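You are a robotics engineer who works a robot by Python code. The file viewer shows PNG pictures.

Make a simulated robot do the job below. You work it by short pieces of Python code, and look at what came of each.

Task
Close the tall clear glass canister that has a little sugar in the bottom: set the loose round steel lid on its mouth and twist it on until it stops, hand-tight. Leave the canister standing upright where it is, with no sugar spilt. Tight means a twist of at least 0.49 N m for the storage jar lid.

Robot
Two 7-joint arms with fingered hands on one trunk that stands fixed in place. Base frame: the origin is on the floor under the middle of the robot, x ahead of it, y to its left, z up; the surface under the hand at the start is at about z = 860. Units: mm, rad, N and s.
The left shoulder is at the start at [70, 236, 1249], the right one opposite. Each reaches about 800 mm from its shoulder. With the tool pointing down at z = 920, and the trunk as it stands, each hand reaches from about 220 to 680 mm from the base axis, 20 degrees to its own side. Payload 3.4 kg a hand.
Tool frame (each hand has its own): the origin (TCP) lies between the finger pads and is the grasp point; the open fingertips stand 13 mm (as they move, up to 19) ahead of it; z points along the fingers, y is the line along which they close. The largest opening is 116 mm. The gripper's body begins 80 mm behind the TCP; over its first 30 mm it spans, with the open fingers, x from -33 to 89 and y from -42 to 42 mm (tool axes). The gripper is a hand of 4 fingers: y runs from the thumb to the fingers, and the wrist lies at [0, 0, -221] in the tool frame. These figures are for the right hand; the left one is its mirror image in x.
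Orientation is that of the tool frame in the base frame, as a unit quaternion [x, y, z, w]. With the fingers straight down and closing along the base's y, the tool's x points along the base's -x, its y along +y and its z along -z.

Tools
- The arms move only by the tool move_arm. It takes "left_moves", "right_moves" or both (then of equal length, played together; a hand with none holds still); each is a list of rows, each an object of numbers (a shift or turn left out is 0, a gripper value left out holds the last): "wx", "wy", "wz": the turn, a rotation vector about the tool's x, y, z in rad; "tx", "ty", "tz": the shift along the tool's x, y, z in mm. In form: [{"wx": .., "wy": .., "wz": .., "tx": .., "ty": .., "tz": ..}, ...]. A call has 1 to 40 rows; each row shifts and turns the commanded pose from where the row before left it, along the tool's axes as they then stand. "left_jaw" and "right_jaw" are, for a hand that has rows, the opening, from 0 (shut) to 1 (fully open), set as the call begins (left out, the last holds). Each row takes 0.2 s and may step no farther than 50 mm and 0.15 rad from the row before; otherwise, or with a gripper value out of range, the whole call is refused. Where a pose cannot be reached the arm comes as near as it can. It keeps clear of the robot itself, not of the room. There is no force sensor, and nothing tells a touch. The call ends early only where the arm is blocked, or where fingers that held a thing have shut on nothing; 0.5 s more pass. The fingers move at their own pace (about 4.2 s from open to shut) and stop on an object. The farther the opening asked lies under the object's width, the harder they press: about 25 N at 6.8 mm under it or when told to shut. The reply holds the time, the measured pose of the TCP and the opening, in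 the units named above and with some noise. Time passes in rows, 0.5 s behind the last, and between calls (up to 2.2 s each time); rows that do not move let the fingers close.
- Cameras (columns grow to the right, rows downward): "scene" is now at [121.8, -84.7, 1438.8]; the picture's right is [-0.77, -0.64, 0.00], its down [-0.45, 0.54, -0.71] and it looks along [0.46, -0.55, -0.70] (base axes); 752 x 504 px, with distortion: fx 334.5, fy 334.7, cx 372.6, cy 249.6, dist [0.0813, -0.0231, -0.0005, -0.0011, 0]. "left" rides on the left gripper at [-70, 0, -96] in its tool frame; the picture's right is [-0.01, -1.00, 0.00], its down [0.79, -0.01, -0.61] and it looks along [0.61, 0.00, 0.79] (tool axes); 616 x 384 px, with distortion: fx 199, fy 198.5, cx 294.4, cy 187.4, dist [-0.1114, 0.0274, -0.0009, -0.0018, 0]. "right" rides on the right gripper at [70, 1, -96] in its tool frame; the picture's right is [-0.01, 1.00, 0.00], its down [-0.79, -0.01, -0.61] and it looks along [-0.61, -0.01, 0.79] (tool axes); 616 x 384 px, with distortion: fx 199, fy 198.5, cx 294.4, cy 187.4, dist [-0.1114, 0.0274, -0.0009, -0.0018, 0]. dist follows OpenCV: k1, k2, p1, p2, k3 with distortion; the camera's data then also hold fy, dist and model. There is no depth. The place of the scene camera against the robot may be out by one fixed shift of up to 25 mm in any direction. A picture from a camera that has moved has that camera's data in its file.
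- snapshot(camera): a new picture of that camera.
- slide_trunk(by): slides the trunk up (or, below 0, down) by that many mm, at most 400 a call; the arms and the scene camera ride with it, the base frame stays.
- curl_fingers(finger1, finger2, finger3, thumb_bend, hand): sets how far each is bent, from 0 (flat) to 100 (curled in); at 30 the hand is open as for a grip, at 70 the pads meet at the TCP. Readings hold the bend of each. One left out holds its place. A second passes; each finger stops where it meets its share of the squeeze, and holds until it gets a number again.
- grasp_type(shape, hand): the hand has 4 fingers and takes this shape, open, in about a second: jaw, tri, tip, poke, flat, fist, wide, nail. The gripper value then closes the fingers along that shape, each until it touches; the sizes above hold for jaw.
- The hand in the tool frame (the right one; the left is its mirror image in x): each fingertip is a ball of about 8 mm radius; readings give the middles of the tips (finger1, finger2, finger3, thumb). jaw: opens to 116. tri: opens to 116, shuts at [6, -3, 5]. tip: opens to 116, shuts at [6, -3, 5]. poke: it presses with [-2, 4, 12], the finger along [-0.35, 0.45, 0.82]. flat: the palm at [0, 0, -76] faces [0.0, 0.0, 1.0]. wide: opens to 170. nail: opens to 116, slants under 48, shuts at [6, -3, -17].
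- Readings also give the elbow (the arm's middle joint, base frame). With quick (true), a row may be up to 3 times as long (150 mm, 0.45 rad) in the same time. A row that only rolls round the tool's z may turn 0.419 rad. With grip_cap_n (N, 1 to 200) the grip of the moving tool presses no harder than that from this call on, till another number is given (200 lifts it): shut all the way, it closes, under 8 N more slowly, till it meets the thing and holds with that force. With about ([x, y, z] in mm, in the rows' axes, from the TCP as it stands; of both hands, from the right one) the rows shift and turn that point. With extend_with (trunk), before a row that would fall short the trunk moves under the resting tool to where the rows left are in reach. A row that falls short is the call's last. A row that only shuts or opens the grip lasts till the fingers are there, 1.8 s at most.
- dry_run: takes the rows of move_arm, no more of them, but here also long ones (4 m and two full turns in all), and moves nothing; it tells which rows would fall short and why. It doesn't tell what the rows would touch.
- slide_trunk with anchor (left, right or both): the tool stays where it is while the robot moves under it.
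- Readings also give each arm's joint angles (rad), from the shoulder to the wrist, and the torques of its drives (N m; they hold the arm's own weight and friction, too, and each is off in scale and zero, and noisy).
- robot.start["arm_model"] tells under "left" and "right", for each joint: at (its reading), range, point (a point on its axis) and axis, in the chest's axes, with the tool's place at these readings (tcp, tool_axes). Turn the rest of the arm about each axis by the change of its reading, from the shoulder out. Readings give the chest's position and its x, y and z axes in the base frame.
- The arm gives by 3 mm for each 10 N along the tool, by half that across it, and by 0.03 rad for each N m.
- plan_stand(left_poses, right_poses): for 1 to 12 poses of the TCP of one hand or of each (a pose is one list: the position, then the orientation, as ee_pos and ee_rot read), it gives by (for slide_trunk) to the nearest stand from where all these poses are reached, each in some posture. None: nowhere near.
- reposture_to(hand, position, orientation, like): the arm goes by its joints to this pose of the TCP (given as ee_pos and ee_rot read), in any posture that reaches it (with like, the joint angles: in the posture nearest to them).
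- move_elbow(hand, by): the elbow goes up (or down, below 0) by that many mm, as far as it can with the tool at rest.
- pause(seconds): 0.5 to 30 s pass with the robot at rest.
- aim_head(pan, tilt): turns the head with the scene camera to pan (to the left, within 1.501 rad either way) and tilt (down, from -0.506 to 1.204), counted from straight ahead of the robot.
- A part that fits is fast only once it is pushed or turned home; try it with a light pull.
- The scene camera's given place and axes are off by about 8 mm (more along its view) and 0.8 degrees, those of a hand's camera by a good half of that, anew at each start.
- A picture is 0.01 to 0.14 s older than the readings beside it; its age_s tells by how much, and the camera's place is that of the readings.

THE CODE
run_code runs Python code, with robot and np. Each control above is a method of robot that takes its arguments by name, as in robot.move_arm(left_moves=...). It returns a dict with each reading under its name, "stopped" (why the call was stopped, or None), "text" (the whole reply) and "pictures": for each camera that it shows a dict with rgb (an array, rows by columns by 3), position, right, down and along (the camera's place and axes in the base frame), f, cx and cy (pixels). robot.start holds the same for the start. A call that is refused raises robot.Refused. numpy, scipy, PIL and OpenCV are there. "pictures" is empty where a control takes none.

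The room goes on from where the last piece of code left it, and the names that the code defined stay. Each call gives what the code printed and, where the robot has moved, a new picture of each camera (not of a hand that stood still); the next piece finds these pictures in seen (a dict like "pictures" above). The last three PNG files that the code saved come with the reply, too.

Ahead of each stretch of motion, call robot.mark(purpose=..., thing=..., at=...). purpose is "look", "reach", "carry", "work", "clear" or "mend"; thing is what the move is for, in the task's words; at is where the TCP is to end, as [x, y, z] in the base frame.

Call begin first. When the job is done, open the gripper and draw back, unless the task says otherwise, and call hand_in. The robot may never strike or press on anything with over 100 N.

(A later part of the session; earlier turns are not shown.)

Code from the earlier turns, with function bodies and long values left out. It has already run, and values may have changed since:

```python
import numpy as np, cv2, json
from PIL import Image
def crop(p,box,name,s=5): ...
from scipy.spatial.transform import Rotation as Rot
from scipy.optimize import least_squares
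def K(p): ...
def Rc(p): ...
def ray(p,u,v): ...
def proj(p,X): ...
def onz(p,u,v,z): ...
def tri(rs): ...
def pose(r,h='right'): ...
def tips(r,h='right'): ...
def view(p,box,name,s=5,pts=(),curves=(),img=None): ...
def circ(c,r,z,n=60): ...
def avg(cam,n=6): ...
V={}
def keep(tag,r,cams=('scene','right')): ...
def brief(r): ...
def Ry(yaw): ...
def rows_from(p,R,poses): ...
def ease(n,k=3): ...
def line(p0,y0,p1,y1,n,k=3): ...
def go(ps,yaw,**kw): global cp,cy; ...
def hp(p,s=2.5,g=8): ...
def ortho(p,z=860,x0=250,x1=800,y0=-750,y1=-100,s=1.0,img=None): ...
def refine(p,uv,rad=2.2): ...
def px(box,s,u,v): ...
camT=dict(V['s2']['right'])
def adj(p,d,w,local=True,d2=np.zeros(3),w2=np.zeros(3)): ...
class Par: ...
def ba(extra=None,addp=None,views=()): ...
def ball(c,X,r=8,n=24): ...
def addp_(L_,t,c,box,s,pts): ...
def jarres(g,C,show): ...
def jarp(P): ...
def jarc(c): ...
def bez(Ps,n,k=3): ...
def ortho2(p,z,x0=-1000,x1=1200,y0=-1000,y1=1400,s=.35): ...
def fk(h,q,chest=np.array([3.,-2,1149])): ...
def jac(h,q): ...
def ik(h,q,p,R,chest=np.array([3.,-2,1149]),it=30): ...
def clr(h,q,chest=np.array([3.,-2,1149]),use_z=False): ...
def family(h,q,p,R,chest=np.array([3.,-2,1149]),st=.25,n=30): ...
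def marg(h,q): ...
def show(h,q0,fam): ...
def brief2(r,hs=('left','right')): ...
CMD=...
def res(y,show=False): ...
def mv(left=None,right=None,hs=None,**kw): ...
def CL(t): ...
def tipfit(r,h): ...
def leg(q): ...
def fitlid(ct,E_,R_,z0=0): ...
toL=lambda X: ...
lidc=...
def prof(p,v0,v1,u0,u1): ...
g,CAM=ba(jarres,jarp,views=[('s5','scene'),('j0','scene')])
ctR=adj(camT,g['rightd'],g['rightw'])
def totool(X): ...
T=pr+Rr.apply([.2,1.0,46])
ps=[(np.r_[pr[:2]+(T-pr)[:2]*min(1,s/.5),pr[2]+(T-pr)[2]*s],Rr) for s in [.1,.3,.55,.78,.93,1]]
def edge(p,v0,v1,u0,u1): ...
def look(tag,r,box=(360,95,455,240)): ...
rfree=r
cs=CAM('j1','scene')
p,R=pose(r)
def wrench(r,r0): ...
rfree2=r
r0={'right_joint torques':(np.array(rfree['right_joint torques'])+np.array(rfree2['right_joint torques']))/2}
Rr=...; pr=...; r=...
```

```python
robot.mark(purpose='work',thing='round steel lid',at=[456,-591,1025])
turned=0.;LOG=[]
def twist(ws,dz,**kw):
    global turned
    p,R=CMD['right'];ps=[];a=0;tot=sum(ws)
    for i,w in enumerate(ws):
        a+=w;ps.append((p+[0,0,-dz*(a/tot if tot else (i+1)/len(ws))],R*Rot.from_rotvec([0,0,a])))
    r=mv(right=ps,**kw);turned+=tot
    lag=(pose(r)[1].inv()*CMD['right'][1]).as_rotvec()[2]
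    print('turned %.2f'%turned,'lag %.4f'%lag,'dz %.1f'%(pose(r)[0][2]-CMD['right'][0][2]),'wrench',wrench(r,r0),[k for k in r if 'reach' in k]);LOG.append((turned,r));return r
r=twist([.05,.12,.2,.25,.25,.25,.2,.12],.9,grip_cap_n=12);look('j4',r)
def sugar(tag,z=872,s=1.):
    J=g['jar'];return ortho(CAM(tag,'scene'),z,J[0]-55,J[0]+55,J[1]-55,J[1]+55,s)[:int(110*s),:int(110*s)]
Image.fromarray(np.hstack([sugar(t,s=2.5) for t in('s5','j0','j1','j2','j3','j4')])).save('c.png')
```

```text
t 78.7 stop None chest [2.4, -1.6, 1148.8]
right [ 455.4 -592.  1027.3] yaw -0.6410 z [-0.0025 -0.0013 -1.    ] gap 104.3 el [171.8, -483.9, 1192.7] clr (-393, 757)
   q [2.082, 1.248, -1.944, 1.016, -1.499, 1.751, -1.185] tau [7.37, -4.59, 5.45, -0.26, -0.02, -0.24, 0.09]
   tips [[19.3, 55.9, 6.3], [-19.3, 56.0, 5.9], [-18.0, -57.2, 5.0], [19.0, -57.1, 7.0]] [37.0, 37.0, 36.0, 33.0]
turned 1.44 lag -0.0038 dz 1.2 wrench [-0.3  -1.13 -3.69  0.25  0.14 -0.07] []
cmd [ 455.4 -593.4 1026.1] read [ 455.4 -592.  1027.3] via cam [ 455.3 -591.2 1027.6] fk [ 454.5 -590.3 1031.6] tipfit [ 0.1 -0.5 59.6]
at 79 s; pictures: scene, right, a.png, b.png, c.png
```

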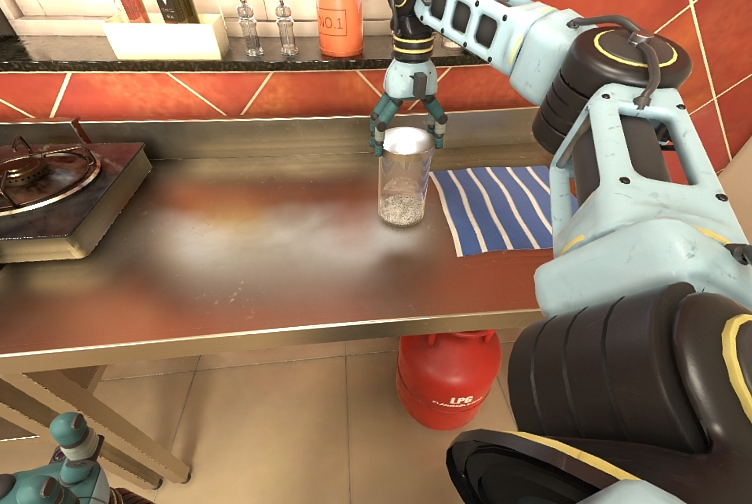

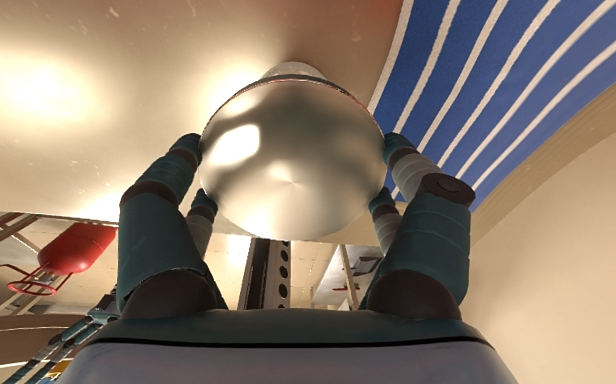

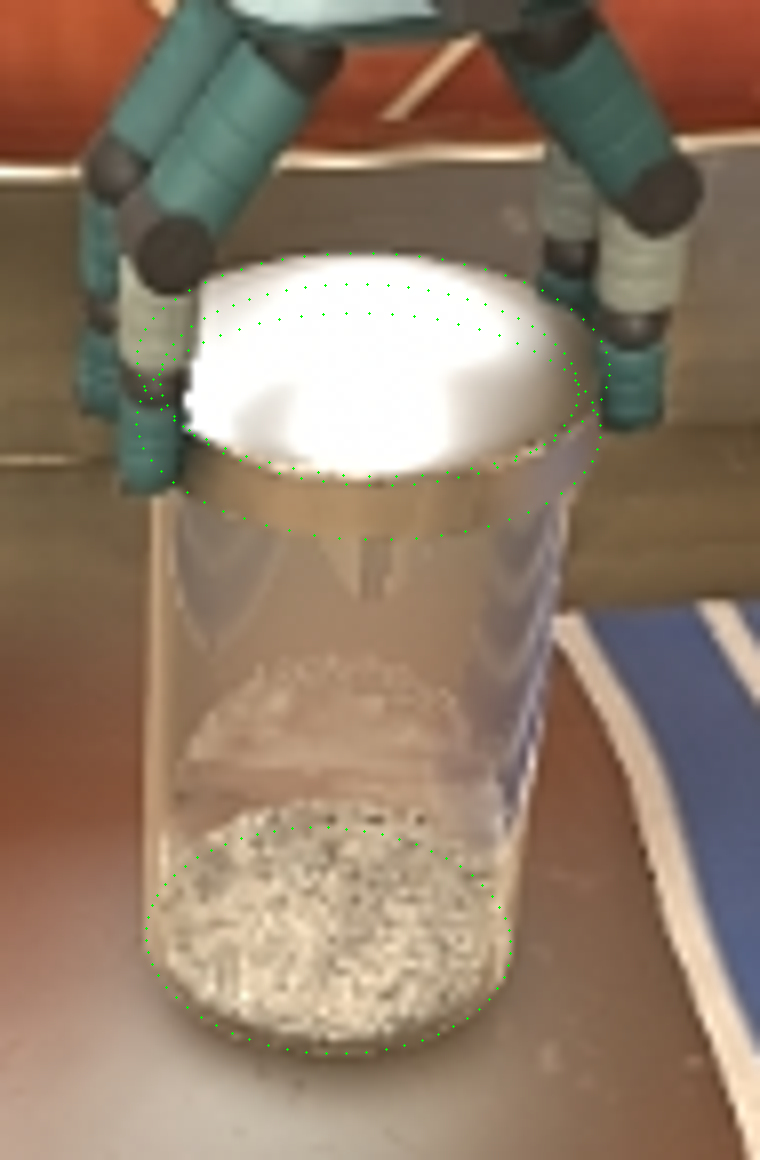

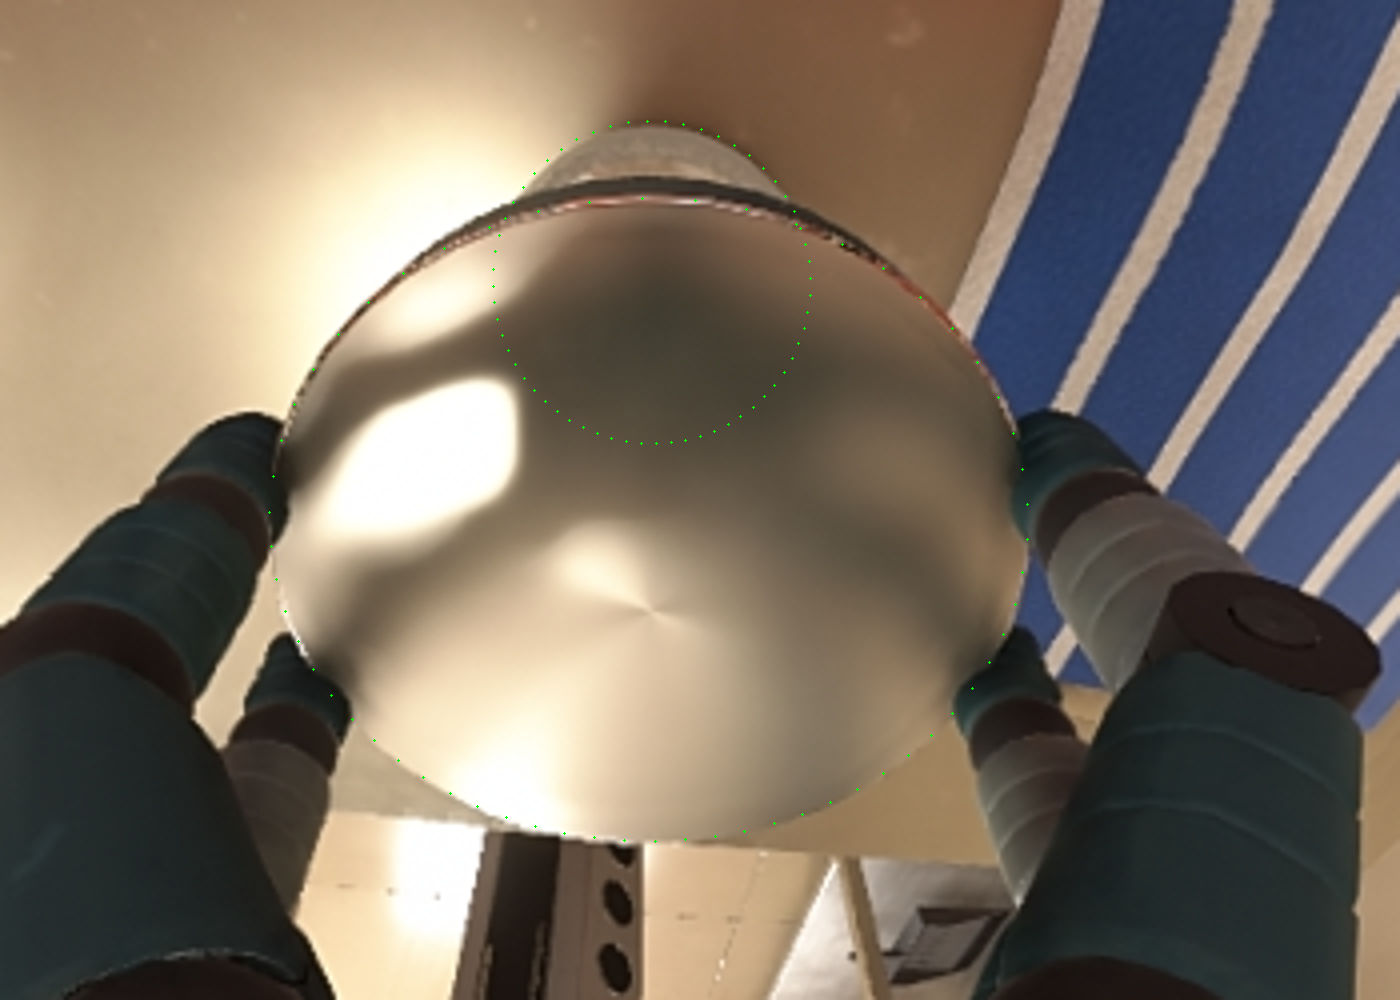

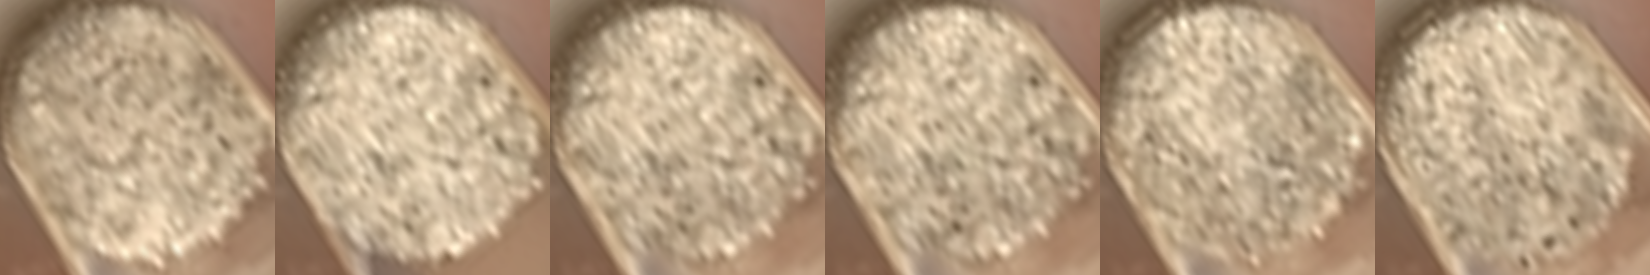

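```python
def polar(tag,z=872,off=(0,0)):
    c=CAM(tag,'scene');J=g['jar']+off;rr=np.arange(8,43,1.);th=np.radians(np.arange(0,360,1.))
    Rr_,Th=np.meshgrid(rr,th,indexing='ij');W=np.c_[(J[0]+Rr_*np.cos(Th)).ravel(),(J[1]+Rr_*np.sin(Th)).ravel(),np.full(Th.size,z)]
    uv=proj(c,W);a=c['rgb'].astype(np.float32).mean(2);a=cv2.GaussianBlur(a,(0,0),.7)-cv2.GaussianBlur(a,(0,0),2.5)
    P=map_coordinates(a,[uv[:,1],uv[:,0]],order=1).reshape(Th.shape);P-=P.mean(1,keepdims=True)
    Fq=np.fft.rfft(P,axis=1);Fq[:,:3]=0;P=np.fft.irfft(Fq,axis=1)*np.sqrt(rr)[:,None];return P/np.linalg.norm(P)
from scipy.ndimage import map_coordinates
def rotc(t1,t2,z=872):
    a,b=polar(t1,z),polar(t2,z);cc=np.fft.irfft((np.fft.rfft(a,axis=1)*np.conj(np.fft.rfft(b,axis=1))).sum(0))
    pk=[i for i in range(360) if cc[i]>=cc[i-1] and cc[i]>=cc[(i+1)%360]];pk=sorted(pk,key=lambda i:-cc[i])[:3]
    return [((i+180)%360-180,round(float(cc[i]),2)) for i in pk]  # + = clockwise from t1 to t2
for z in(868,871,874):
    for a,b in(('s5','j0'),('s6','j0'),('j0','j1'),('j1','j2'),('j2','j3'),('j2','j4'),('j3','j4')): print(z,a,b,rotc(a,b,z))
```

```text
868 s5 j0 [(-1, 0.45), (-87, 0.24), (119, 0.17)]
868 s6 j0 [(-1, 0.32), (-126, 0.21), (-41, 0.15)]
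868 j0 j1 [(0, 0.94), (86, 0.24), (-84, 0.18)]
868 j1 j2 [(0, 0.96), (85, 0.24), (-86, 0.19)]
868 j2 j3 [(1, 0.42), (-101, 0.2), (-82, 0.11)]
868 j2 j4 [(-36, 0.19), (88, 0.11), (126, 0.11)]
868 j3 j4 [(-113, 0.12), (-39, 0.12), (32, 0.1)]
871 s5 j0 [(-2, 0.43), (-90, 0.21), (106, 0.18)]
871 s6 j0 [(-1, 0.32), (-44, 0.23), (-89, 0.22)]
871 j0 j1 [(0, 0.93), (-97, 0.14), (95, 0.14)]
871 j1 j2 [(0, 0.96), (98, 0.18), (-144, 0.14)]
871 j2 j3 [(1, 0.41), (-99, 0.24), (144, 0.14)]
871 j2 j4 [(-35, 0.19), (81, 0.19), (-110, 0.16)]
871 j3 j4 [(-178, 0.19), (82, 0.17), (-32, 0.14)]
874 s5 j0 [(-1, 0.37), (-101, 0.26), (137, 0.13)]
874 s6 j0 [(-1, 0.27), (-98, 0.22), (-150, 0.2)]
874 j0 j1 [(0, 0.92), (-104, 0.27), (103, 0.19)]
874 j1 j2 [(0, 0.96), (104, 0.32), (-104, 0.22)]
874 j2 j3 [(1, 0.36), (-83, 0.15), (-139, 0.12)]
874 j2 j4 [(72, 0.2), (173, 0.17), (-35, 0.17)]
874 j3 j4 [(70, 0.18), (-29, 0.14), (171, 0.11)]
at 79 s; pictures: none, as the robot has not moved
```

```python
def feat(tag,s0=.8,s1=3.):
    a=V[tag]['scene']['rgb'].astype(np.float32).mean(2);c=CAM(tag,'scene');m=np.zeros(a.shape,np.float32)
    cv2.fillPoly(m,[(proj(c,circ(g['jar'],43,871))*16).astype(np.int32)],1,shift=4)
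    G_=lambda s:cv2.GaussianBlur(a*m,(0,0),s)/(cv2.GaussianBlur(m,(0,0),s)+1e-6)
    return G_(s0)-G_(s1),c
def polar2(f,z,off):
    a,c=f;J=g['jar']+off;rr=np.arange(4,42,1.5);th=np.radians(np.arange(0,360,2.))
    Rr_,Th=np.meshgrid(rr,th,indexing='ij');W=np.c_[(J[0]+Rr_*np.cos(Th)).ravel(),(J[1]+Rr_*np.sin(Th)).ravel(),np.full(Th.size,z)]
    uv=proj(c,W);P=map_coordinates(a,[uv[:,1],uv[:,0]],order=1).reshape(Th.shape);P-=P.mean(1,keepdims=True);P=P*np.sqrt(rr)[:,None]
    return np.fft.rfft(P/np.linalg.norm(P),axis=1)
def rot2(t1,t2,z=871,s0=.8,s1=3.):
    f1,f2=feat(t1,s0,s1),feat(t2,s0,s1);A=polar2(f1,z,(0,0));offs=[(x,y) for x in np.arange(-3,3.1,1) for y in np.arange(-3,3.1,1)]
    CC=np.array([np.fft.irfft((A*np.conj(polar2(f2,z,o))).sum(0)) for o in offs]);cc=CC.max(0)
    pk=sorted([i for i in range(180) if cc[i]>=cc[i-1] and cc[i]>=cc[(i+1)%180]],key=lambda i:-cc[i])[:3]
    return [((2*i+180)%360-180,round(float(cc[i]),2),tuple(map(int,offs[CC[:,i].argmax()]))) for i in pk],'at0 %.2f'%cc[0]
for s0,s1 in((.8,3),(1.2,6)):
    for a,b in(('s0','j0'),('s1','j0'),('s5','j0'),('j2','j3'),('s5','j4'),('j2','j4'),('j3','j4')): print(s0,a,b,*rot2(a,b,871,s0,s1))
ims=[view(V[t]['scene'],(372,165,432,232),'a.png',8) for t in('j2','j3','j4')]
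Image.fromarray(np.hstack(ims)).save('a.png')
view(V['h0']['left'],(0,0,10,10),'b.png',1)
view(V['s1']['right'],(175,120,245,195),'b.png',12);
```

```text
0.8 s0 j0 [(14, 0.29, (-3, 0)), (22, 0.25, (3, -3)), (-4, 0.24, (1, 2))] at0 0.23
0.8 s1 j0 [(0, 0.65, (1, 0)), (120, 0.27, (-3, -3)), (-124, 0.22, (-3, 1))] at0 0.65
0.8 s5 j0 [(-2, 0.41, (0, 0)), (-126, 0.23, (-3, 3)), (38, 0.23, (-3, -3))] at0 0.39
0.8 j2 j3 [(2, 0.42, (-1, 1)), (-98, 0.22, (0, 1)), (148, 0.17, (1, 3))] at0 0.41
0.8 s5 j4 [(74, 0.21, (2, 0)), (144, 0.18, (-1, 3)), (-120, 0.17, (-2, -3))] at0 0.10
0.8 j2 j4 [(-36, 0.29, (3, -3)), (2, 0.21, (3, 3)), (82, 0.2, (1, -3))] at0 0.20
0.8 j3 j4 [(-178, 0.22, (0, -3)), (76, 0.2, (3, -3)), (134, 0.16, (-2, 1))] at0 -0.02
1.2 s0 j0 [(0, 0.41, (0, 2)), (10, 0.4, (-1, 0)), (-158, 0.19, (-2, 3))] at0 0.41
1.2 s1 j0 [(-2, 0.61, (1, 0)), (120, 0.3, (-3, -3)), (-138, 0.21, (2, 3))] at0 0.59
1.2 s5 j0 [(-170, 0.37, (-3, 3)), (-4, 0.34, (0, 0)), (-140, 0.22, (-3, -3))] at0 0.30
1.2 j2 j3 [(4, 0.55, (-2, 0)), (-56, 0.17, (3, -3)), (-96, 0.11, (2, 0))] at0 0.53
1.2 s5 j4 [(146, 0.35, (-1, 3)), (-174, 0.3, (0, -3)), (-122, 0.23, (-3, -3))] at0 0.00
1.2 j2 j4 [(-36, 0.48, (2, 1)), (-2, 0.43, (1, 3)), (20, 0.3, (-3, -3))] at0 0.42
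1.2 j3 j4 [(-40, 0.26, (3, 3)), (78, 0.24, (2, -3)), (-22, 0.22, (-3, -3))] at0 0.07
at 79 s; pictures: a.png, b.png
```

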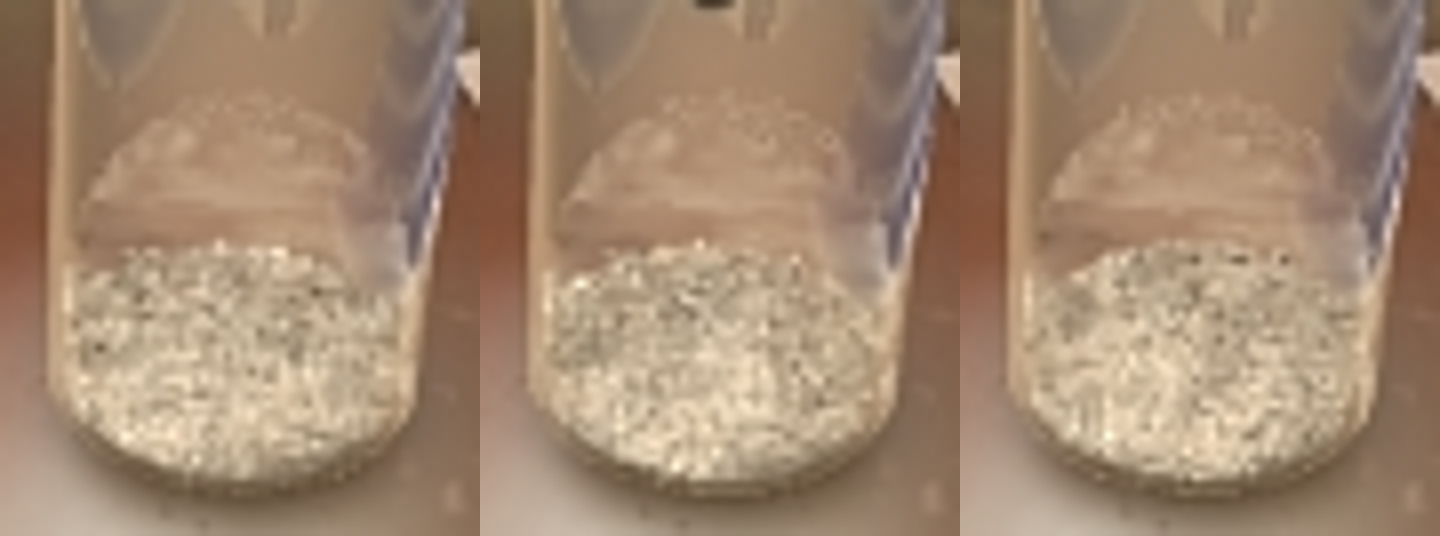

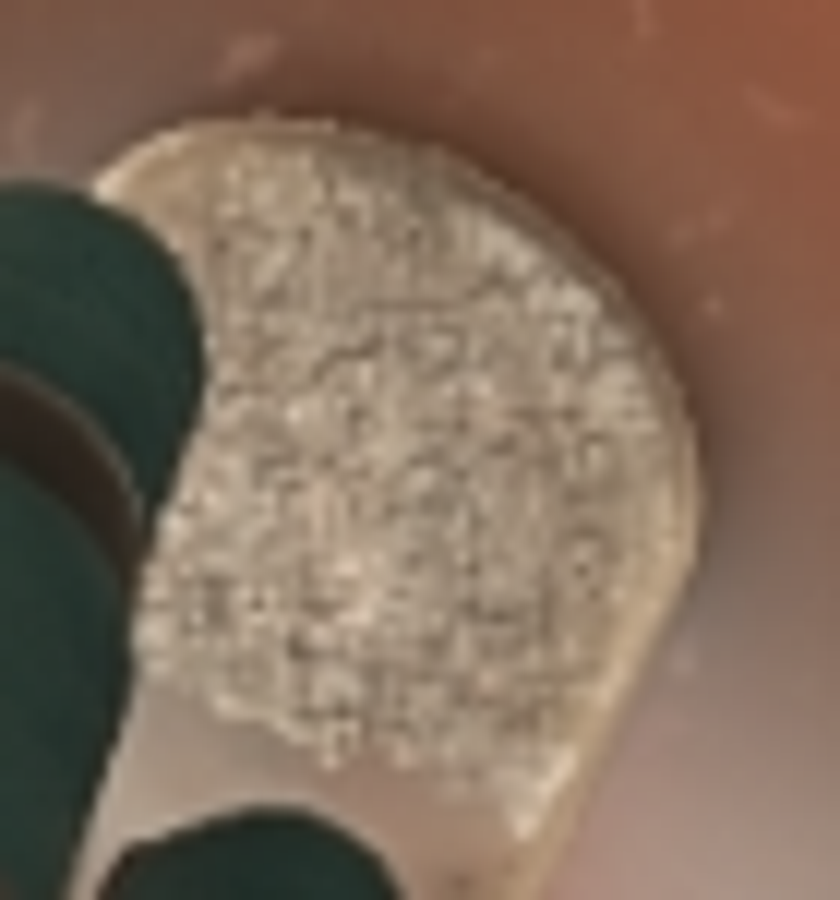

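```python
r=twist([.08,.18,.28,.3,.3,.28,.2,.1],1.1);look('j5',r)
for a,b in(('j4','j5'),('j3','j5'),('j2','j5')): print(a,b,*rot2(a,b))
ims=[view(V[t]['scene'],(365,115,445,232),'c.png',7) for t in('j3','j4','j5')]
Image.fromarray(np.hstack(ims)).save('c.png')
```

```text
t 80.7 stop None chest [1.1, -1.2, 1149.3]
right [ 456. -591. 1026.] yaw -2.3576 z [ 0.0011  0.0026 -1.    ] gap 104.2 el [172.2, -489.5, 1194.2] clr (-361, 757)
   q [2.07, 1.258, -1.929, 1.026, -1.503, 1.747, 0.536] tau [5.67, -4.69, 5.06, 0.07, 0.07, -0.63, 0.12]
   tips [[19.3, 55.9, 6.3], [-19.3, 56.0, 5.9], [-18.0, -57.2, 5.0], [19.0, -57.1, 7.0]] [37.0, 37.0, 36.0, 33.0]
turned 3.16 lag -0.0004 dz 1.0 wrench [ 1.73 -0.69 -7.52  0.16  0.17 -0.1 ] []
cmd [ 455.4 -593.4 1025. ] read [ 456. -591. 1026.] via cam [ 455.5 -590.5 1026.5] fk [ 453.9 -590.2 1029.2] tipfit [ 0.1 -0.5 59.6]
j4 j5 [(-6, 0.26, (0, -3)), (36, 0.25, (0, 1)), (176, 0.24, (1, 1))] at0 0.19
j3 j5 [(138, 0.22, (3, -2)), (130, 0.2, (3, 3)), (172, 0.19, (-3, -2))] at0 0.10
j2 j5 [(6, 0.32, (1, -3)), (2, 0.31, (1, 0)), (-74, 0.26, (0, 1))] at0 0.31
at 81 s; pictures: scene, right, a.png, b.png, c.png
```

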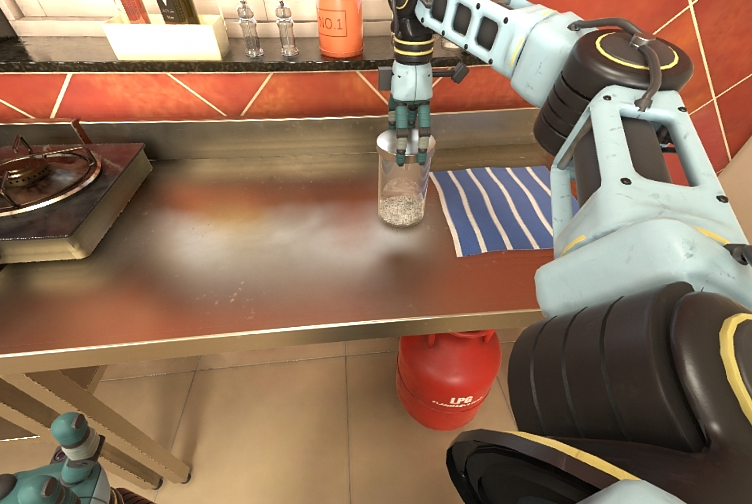

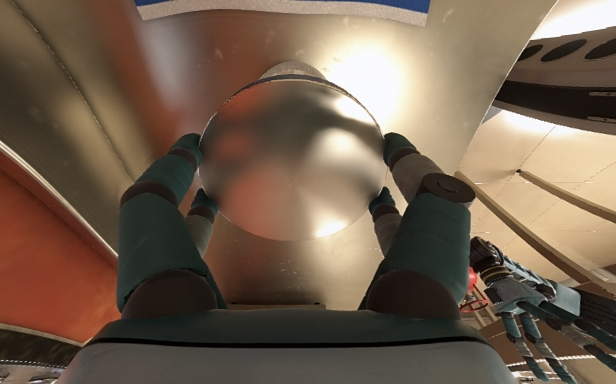

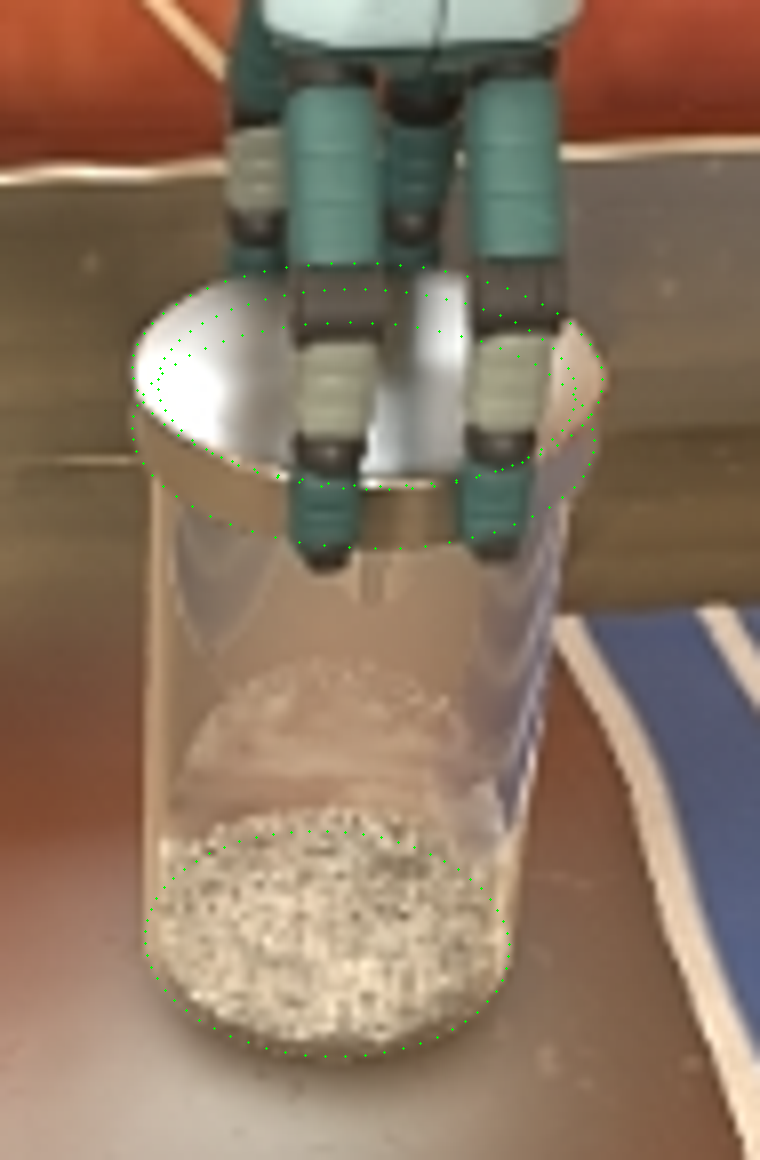

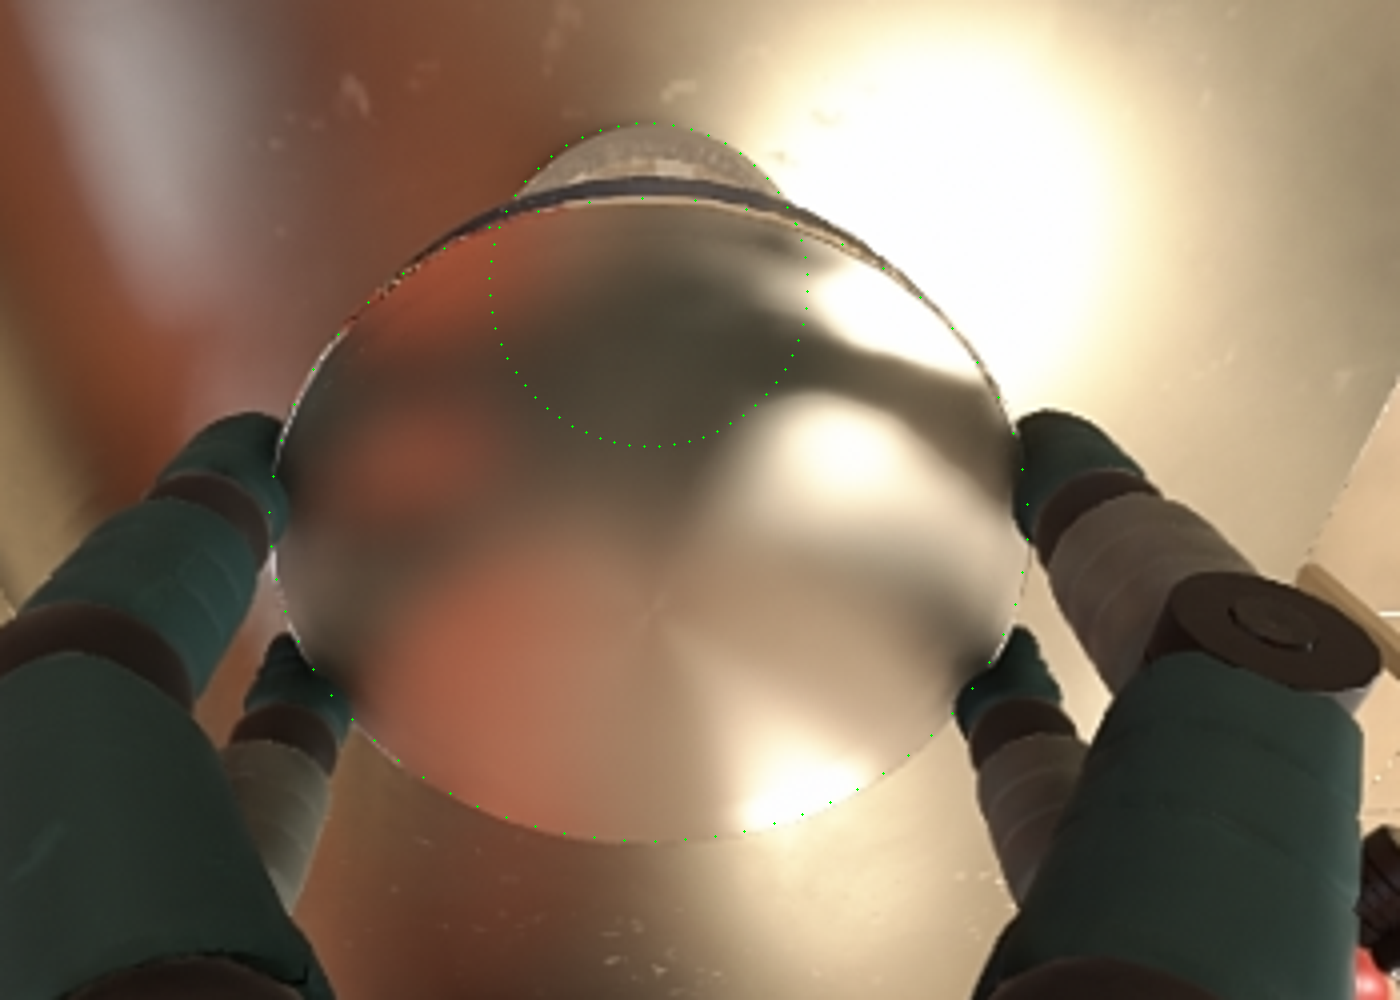

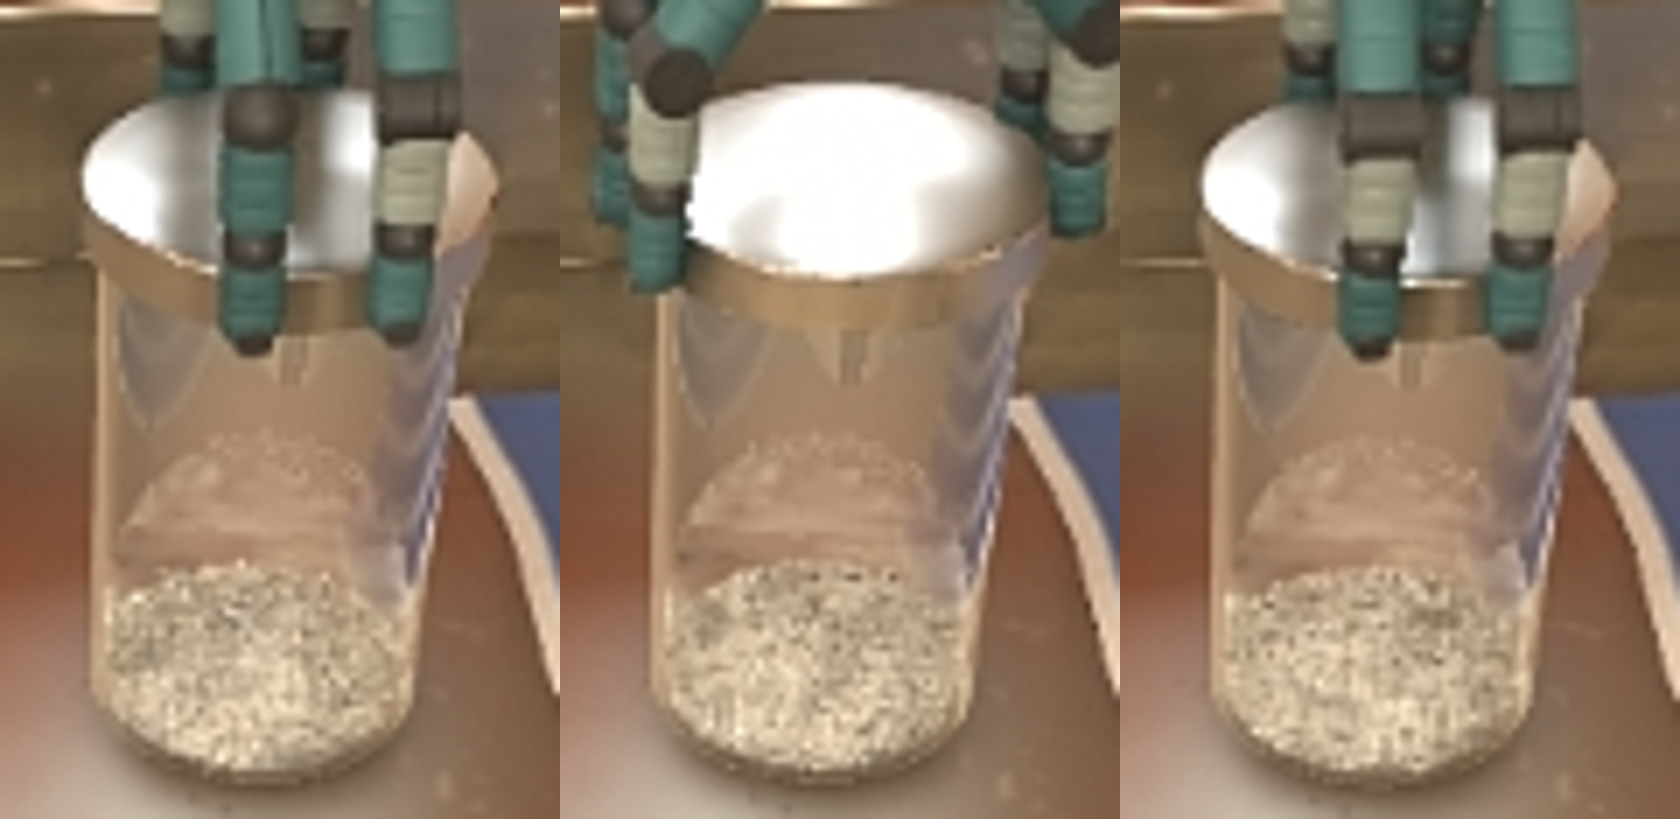

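```python
r=twist([.08,.18,.28,.28,.2,.1],.7)
while r['right_joint torques'][6]<.22 and r['right_joint angles'][6]<2.4 and not r['stopped']:
    r=twist([.1,.17,.1],.3)
look('j6',r)
for a,b in(('j5','j6'),('j2','j6')): print(a,b,*rot2(a,b))
```

```text
t 82.4 stop None chest [2.8, -0.8, 1148.0]
right [ 456.7 -591.4 1026.7] yaw 2.7998 z [ 0.0023  0.0016 -1.    ] gap 104.1 el [175.7, -486.1, 1199.9] clr (-362, 756)
   q [2.11, 1.248, -1.99, 1.021, -1.48, 1.735, 1.655] tau [6.74, -5.33, 5.47, -0.18, -0.12, -0.47, 0.13]
   tips [[19.3, 55.9, 6.3], [-19.3, 56.0, 5.9], [-18.0, -57.2, 5.0], [17.4, -56.7, 5.9]] [37.0, 37.0, 36.0, 34.0]
turned 4.28 lag -0.0063 dz 2.4 wrench [ 1.89 -1.3  -4.36  0.14  0.41 -0.11] []
t 83.6 stop None chest [2.5, -0.5, 1148.1]
right [ 455.1 -590.1 1025.5] yaw 2.4348 z [ 0.0026  0.0012 -1.    ] gap 104.0 el [169.6, -486.4, 1192.6] clr (-361, 756)
   q [2.101, 1.253, -1.974, 1.025, -1.487, 1.738, 2.023] tau [5.84, -4.44, 4.66, -0.41, 0.09, -0.34, 0.16]
   tips [[19.3, 55.9, 6.3], [-19.3, 56.0, 5.9], [-18.0, -57.2, 5.0], [17.4, -56.7, 5.9]] [37.0, 37.0, 36.0, 34.0]
turned 4.65 lag -0.0012 dz 1.5 wrench [ 1.18 -1.52 -7.04  0.42  0.33 -0.14] []
t 84.7 stop None chest [2.7, -0.4, 1148.0]
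right [ 455.4 -589.8 1025.3] yaw 2.0683 z [ 0.0038  0.0024 -1.    ] gap 104.0 el [169.1, -484.5, 1199.9] clr (-361, 756)
   q [2.142, 1.248, -2.037, 1.026, -1.461, 1.724, 2.391] tau [6.29, -4.62, 4.58, -0.33, -0.1, -0.3, 0.15]
   tips [[19.3, 55.9, 6.3], [-18.7, 55.5, 5.2], [-18.0, -57.2, 5.0], [17.4, -56.7, 5.9]] [37.0, 37.0, 36.0, 34.0]
turned 5.02 lag 0.0023 dz 1.6 wrench [ 1.09 -1.61 -6.16  0.26  0.4  -0.13] []
t 85.8 stop None chest [2.4, -0.6, 1148.0]
right [ 456.6 -590.2 1025.6] yaw 1.6953 z [ 0.0028  0.0002 -1.    ] gap 104.0 el [173.4, -486.6, 1194.1] clr (-363, 756)
   q [2.128, 1.241, -2.023, 1.014, -1.464, 1.724, 2.761] tau [6.59, -4.81, 4.83, 0.26, 0.13, -0.34, 0.16]
   tips [[19.3, 55.9, 6.3], [-18.7, 55.5, 5.2], [-18.0, -57.2, 5.0], [17.4, -56.7, 5.9]] [37.0, 37.0, 36.0, 34.0]
turned 5.39 lag -0.0008 dz 2.2 wrench [ 0.69  0.17 -6.15  0.09  0.21 -0.14] []
cmd [ 455.4 -593.4 1023.4] read [ 456.6 -590.2 1025.6] via cam [ 456.2 -592.4 1024.2] fk [ 456.1 -590.6 1029.6] tipfit [-0.  -0.4 59.2]
j5 j6 [(146, 0.22, (-1, -3)), (-18, 0.22, (3, -3)), (170, 0.2, (3, -3))] at0 0.10
j2 j6 [(-14, 0.32, (3, 3)), (112, 0.21, (-3, 3)), (174, 0.21, (0, -3))] at0 0.07
at 86 s; pictures: scene, right, a.png, b.png
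```

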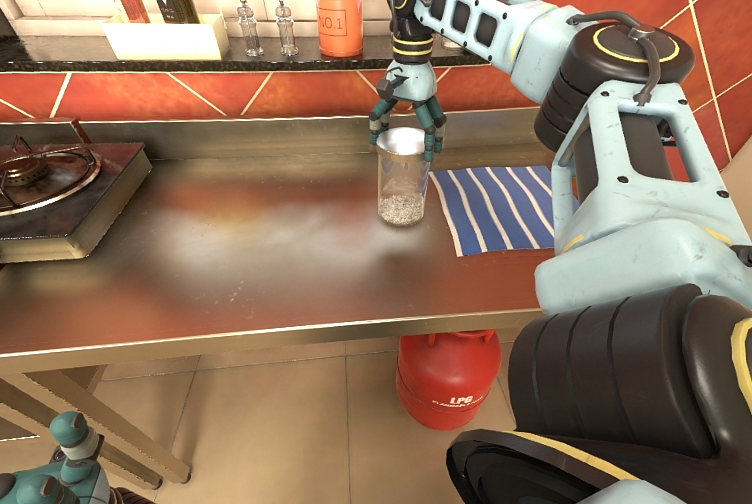

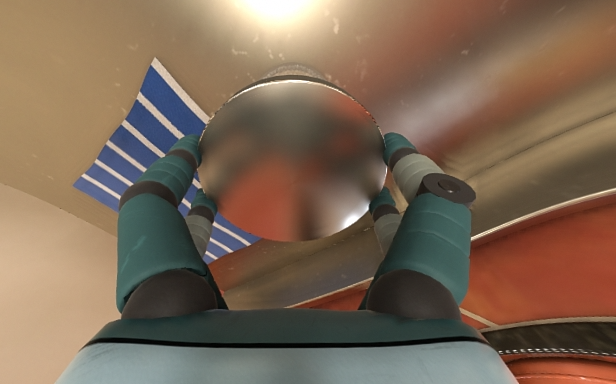

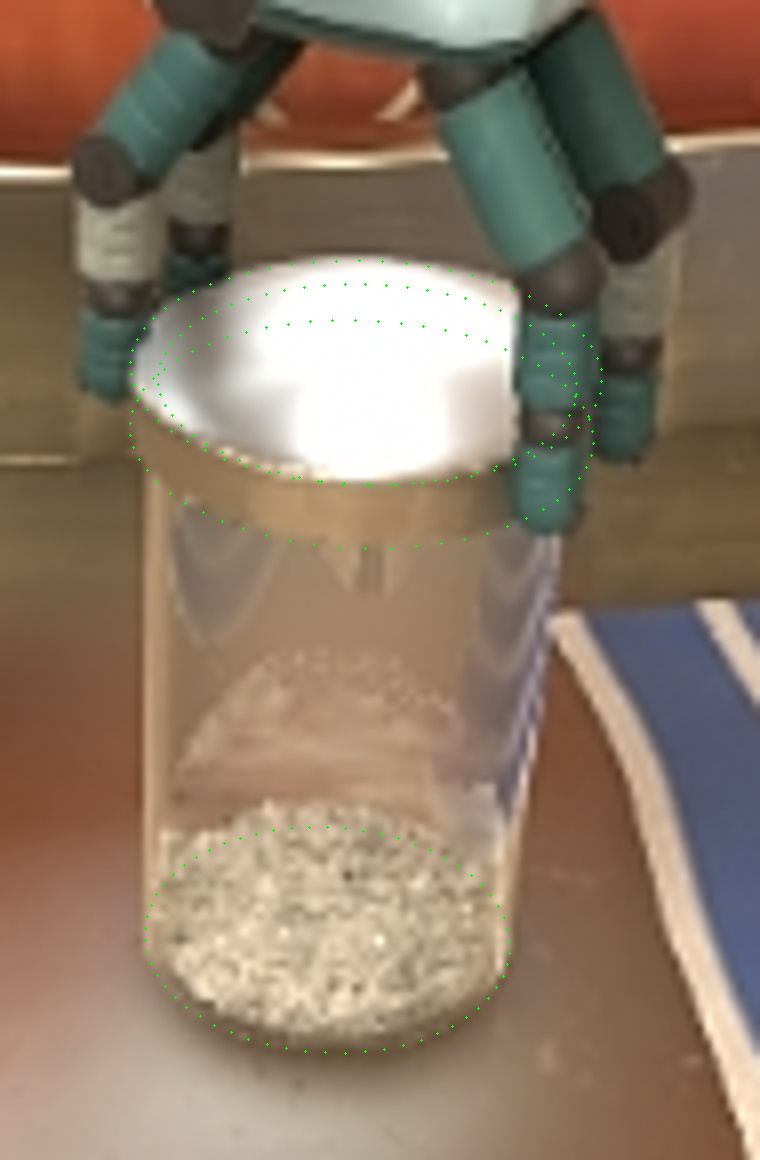

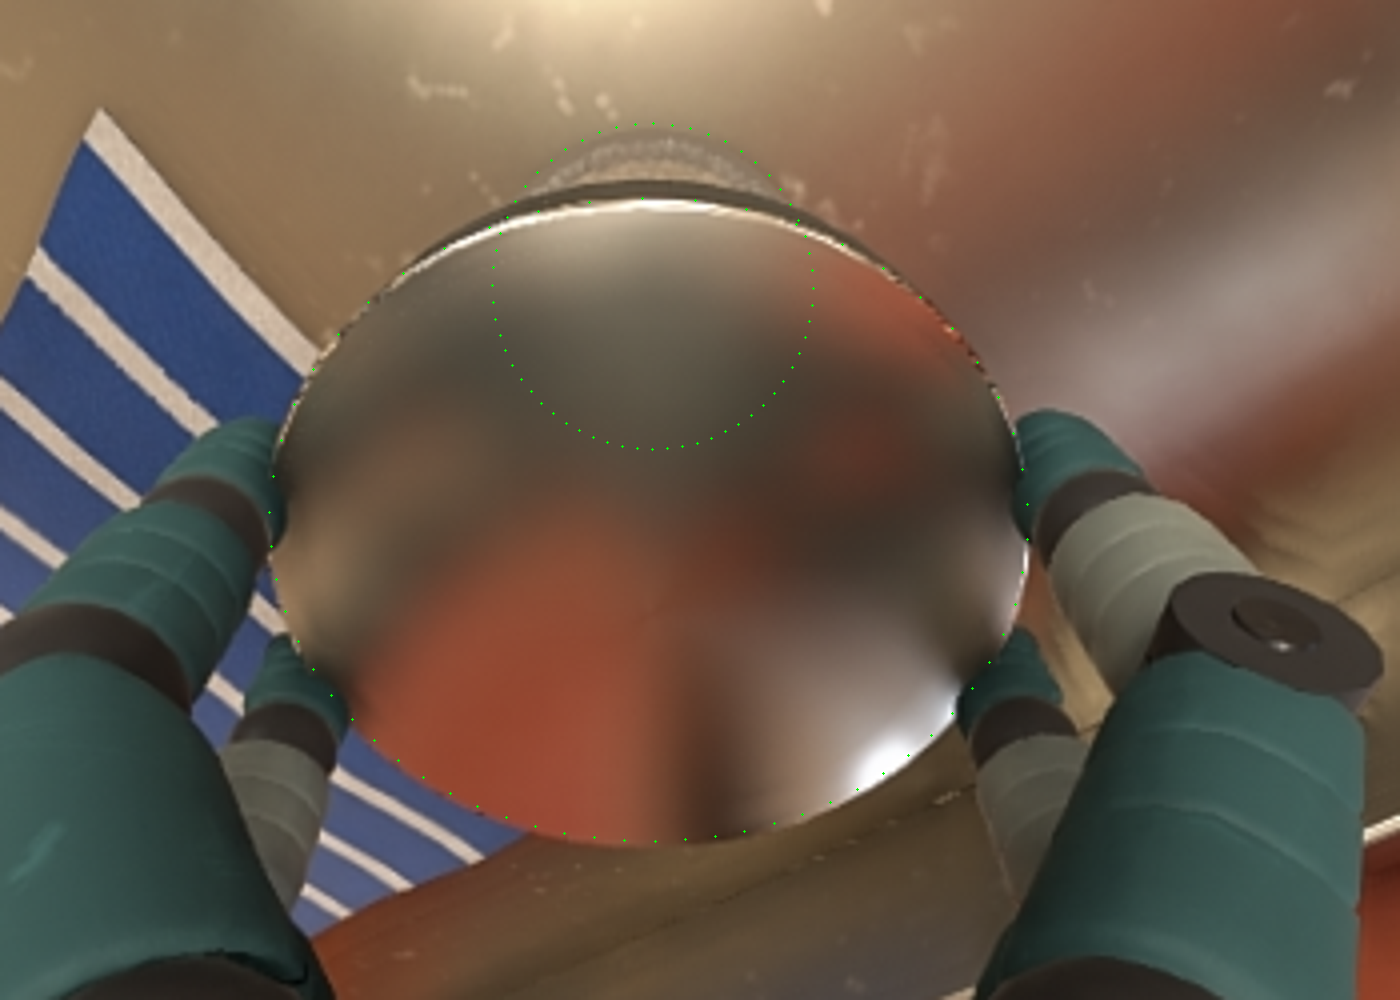

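```python
for i,(tn,x) in enumerate(LOG):
    V['t%d'%i]={'r':x,**x['pictures']};print(i,tn,list(x['pictures']))
for a in range(len(LOG)-1):
    for s0,s1 in((.8,3),(1.2,6)): print(a,a+1,'hand turned %.0f'%np.degrees(LOG[a+1][0]-LOG[a][0]),*rot2('t%d'%a,'t%d'%(a+1),871,s0,s1))
ims=[view(V['t%d'%i]['right'],(255,55,335,85),'a.png',10) for i in range(len(LOG))]
ims=[np.clip((a.astype(float)-a[80:180,250:550].mean())*2.5+128,0,255).astype(np.uint8) for a in ims]
Image.fromarray(np.hstack([np.vstack(ims[:3]),np.vstack(ims[3:6])])).save('a.png')
ims=[view(V['t%d'%i]['scene'],(372,185,432,232),'b.png',9) for i in range(len(LOG))]
Image.fromarray(np.vstack([np.hstack(ims[:3]),np.hstack(ims[3:6])])).save('b.png')
def shift(t0,t1,box,cam='scene'):
    a=V[t0][cam]['rgb'].astype(np.float32).mean(2);b=V[t1][cam]['rgb'].astype(np.float32).mean(2)
    W=np.array([[1,0,box[0]],[0,1,box[1]]],np.float32)
    cc,W=cv2.findTransformECC(a[box[1]:box[3],box[0]:box[2]].copy(),b,W,cv2.MOTION_TRANSLATION,(3,100,1e-6),None,3);return W[:,2]-box[:2]
def lidpos(tag):
    # lid top outline (far and near edge) against the background
    bg=(shift('j3',tag,(435,163,500,215))+shift('j3',tag,(240,65,370,128)))/2;c=CAM('j3','scene');a=V[tag]['scene']['rgb'][...,2].astype(float)
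    th=np.radians(np.arange(0,360,2.));p,R=pose(V[tag]['r']);best=[]
    ring=lambda x,rr:proj(c,np.c_[x[0]+rr*np.cos(th),x[1]+rr*np.sin(th),np.full(len(th),x[2])])+bg
    x=np.array([456,-591,1029.]);U=ring(x,53.5);Nn=np.gradient(U,axis=0)[:,::-1]*[1,-1];Nn/=np.linalg.norm(Nn,axis=1)[:,None];Nn*=np.sign(((U-U.mean(0))*Nn).sum(1))[:,None]
    s=np.arange(-3,3.01,.25);pr=np.array([map_coordinates(a,[U[:,1]+k*Nn[:,1],U[:,0]+k*Nn[:,0]],order=1) for k in s]).T
    hi,lo=pr[:,:3].mean(1),pr[:,-3:].mean(1);ok=(hi-lo>70)&(hi>140);d=-3.125+.25*np.clip((pr-lo[:,None])/(hi-lo+1e-6)[:,None],0,1).sum(1)
    sol=least_squares(lambda y:Nn[ok]@y[:2]+y[2]-d[ok],[0,0,0],loss='soft_l1',f_scale=.2).x
    k=(ring(x+[0,0,1],53.5)-U).mean(0)[1];return round(1029+sol[1]/k,2),sol.round(2),ok.sum()
for t in('j1','j2','j3','j4','j5','t2','t3','t4','j6'): print(t,lidpos(t),V[t]['r']['right_ee_pos'])
```

```text
0 1.44 []
1 3.16 []
2 4.28 []
3 4.65 []
4 5.0200000000000005 []
5 5.390000000000001 []
Traceback (most recent call last):
  File "code50", line 5, in <module>
    for s0,s1 in((.8,3),(1.2,6)): print(a,a+1,'hand turned %.0f'%np.degrees(LOG[a+1][0]-LOG[a][0]),*rot2('t%d'%a,'t%d'%(a+1),871,s0,s1))
                                                                                                    ~~~~^^^^^^^^^^^^^^^^^^^^^^^^^^^^^^^
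  File "code47", line 13, in rot2
    f1,f2=feat(t1,s0,s1),feat(t2,s0,s1);A=polar2(f1,z,(0,0));offs=[(x,y) for x in np.arange(-3,3.1,1) for y in np.arange(-3,3.1,1)]
          ~~~~^^^^^^^^^^
  File "code47", line 3, in feat
    a=V[tag]['scene']['rgb'].astype(np.float32).mean(2);c=CAM(tag,'scene');m=np.zeros(a.shape,np.float32)
      ~~~~~~^^^^^^^^^
KeyError: 'scene'
at 86 s; pictures: none, as the robot has not moved
```

```python
for i in range(6): V.pop('t%d'%i)
def shift(t0,t1,box,cam='scene'):
    a=V[t0][cam]['rgb'].astype(np.float32).mean(2);b=V[t1][cam]['rgb'].astype(np.float32).mean(2)
    W=np.array([[1,0,box[0]],[0,1,box[1]]],np.float32)
    cc,W=cv2.findTransformECC(a[box[1]:box[3],box[0]:box[2]].copy(),b,W,cv2.MOTION_TRANSLATION,(3,100,1e-6),None,3);return W[:,2]-box[:2]
def lidpos(tag):
    bg=(shift('j3',tag,(448,163,500,215))+shift('j3',tag,(240,85,365,128)))/2;c=CAM('j3','scene');a=V[tag]['scene']['rgb'][...,2].astype(float)
    th=np.radians(np.arange(0,360,2.))
    ring=lambda x,rr:proj(c,np.c_[x[0]+rr*np.cos(th),x[1]+rr*np.sin(th),np.full(len(th),x[2])])+bg
    x=np.array([456,-591,1029.]);U=ring(x,53.5);Nn=np.gradient(U,axis=0)[:,::-1]*[1,-1];Nn/=np.linalg.norm(Nn,axis=1)[:,None];Nn*=np.sign(((U-U.mean(0))*Nn).sum(1))[:,None]
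    s=np.arange(-3,3.01,.25);pr=np.array([map_coordinates(a,[U[:,1]+k*Nn[:,1],U[:,0]+k*Nn[:,0]],order=1) for k in s]).T
    hi,lo=pr[:,:3].mean(1),pr[:,-3:].mean(1);ok=(hi-lo>70)&(hi>140);d=-3.125+.25*np.clip((pr-lo[:,None])/(hi-lo+1e-6)[:,None],0,1).sum(1)
    sol=least_squares(lambda y:Nn[ok]@y[:2]+y[2]-d[ok],[0,0,0],loss='soft_l1',f_scale=.2).x
    k=(ring(x+[0,0,1],53.5)-U).mean(0)[1];return round(1029+sol[1]/k,2),sol.round(2),int(ok.sum()),bg.round(2)
for t in('j2','j3','j4','j5','j6'): print(t,lidpos(t),V[t]['r']['right_ee_pos'])
T_=('j2','j3','j4','j5','j6')
ims=[view(V[t]['right'],(255,55,335,85),'a.png',10) for t in T_]
ims=[np.clip((a.astype(float)-a[90:170,280:500].mean((0,1)))*3+128,0,255).astype(np.uint8) for a in ims]
Image.fromarray(np.vstack(ims)).save('a.png')
```

```text
j2 (np.float64(1031.96), array([ 0.04, -1.54, -0.08]), 71, array([-0.04, -0.18])) [456.4, -591.7, 1031.6]
j3 (np.float64(1029.75), array([-0.15, -0.39, -0.22]), 76, array([0.01, 0.01])) [456.0, -590.5, 1028.2]
j4 (np.float64(1029.77), array([-0.6 , -0.4 , -0.43]), 96, array([ 0.13, -0.  ])) [455.4, -592.0, 1027.3]
j5 (np.float64(1028.67), array([-0.31,  0.17, -0.19]), 71, array([0.06, 0.43])) [456.0, -591.0, 1026.0]
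j6 (np.float64(1028.86), array([-0.63,  0.07, -0.43]), 107, array([ 0.02, -0.05])) [456.6, -590.2, 1025.6]
at 86 s; pictures: a.png
```

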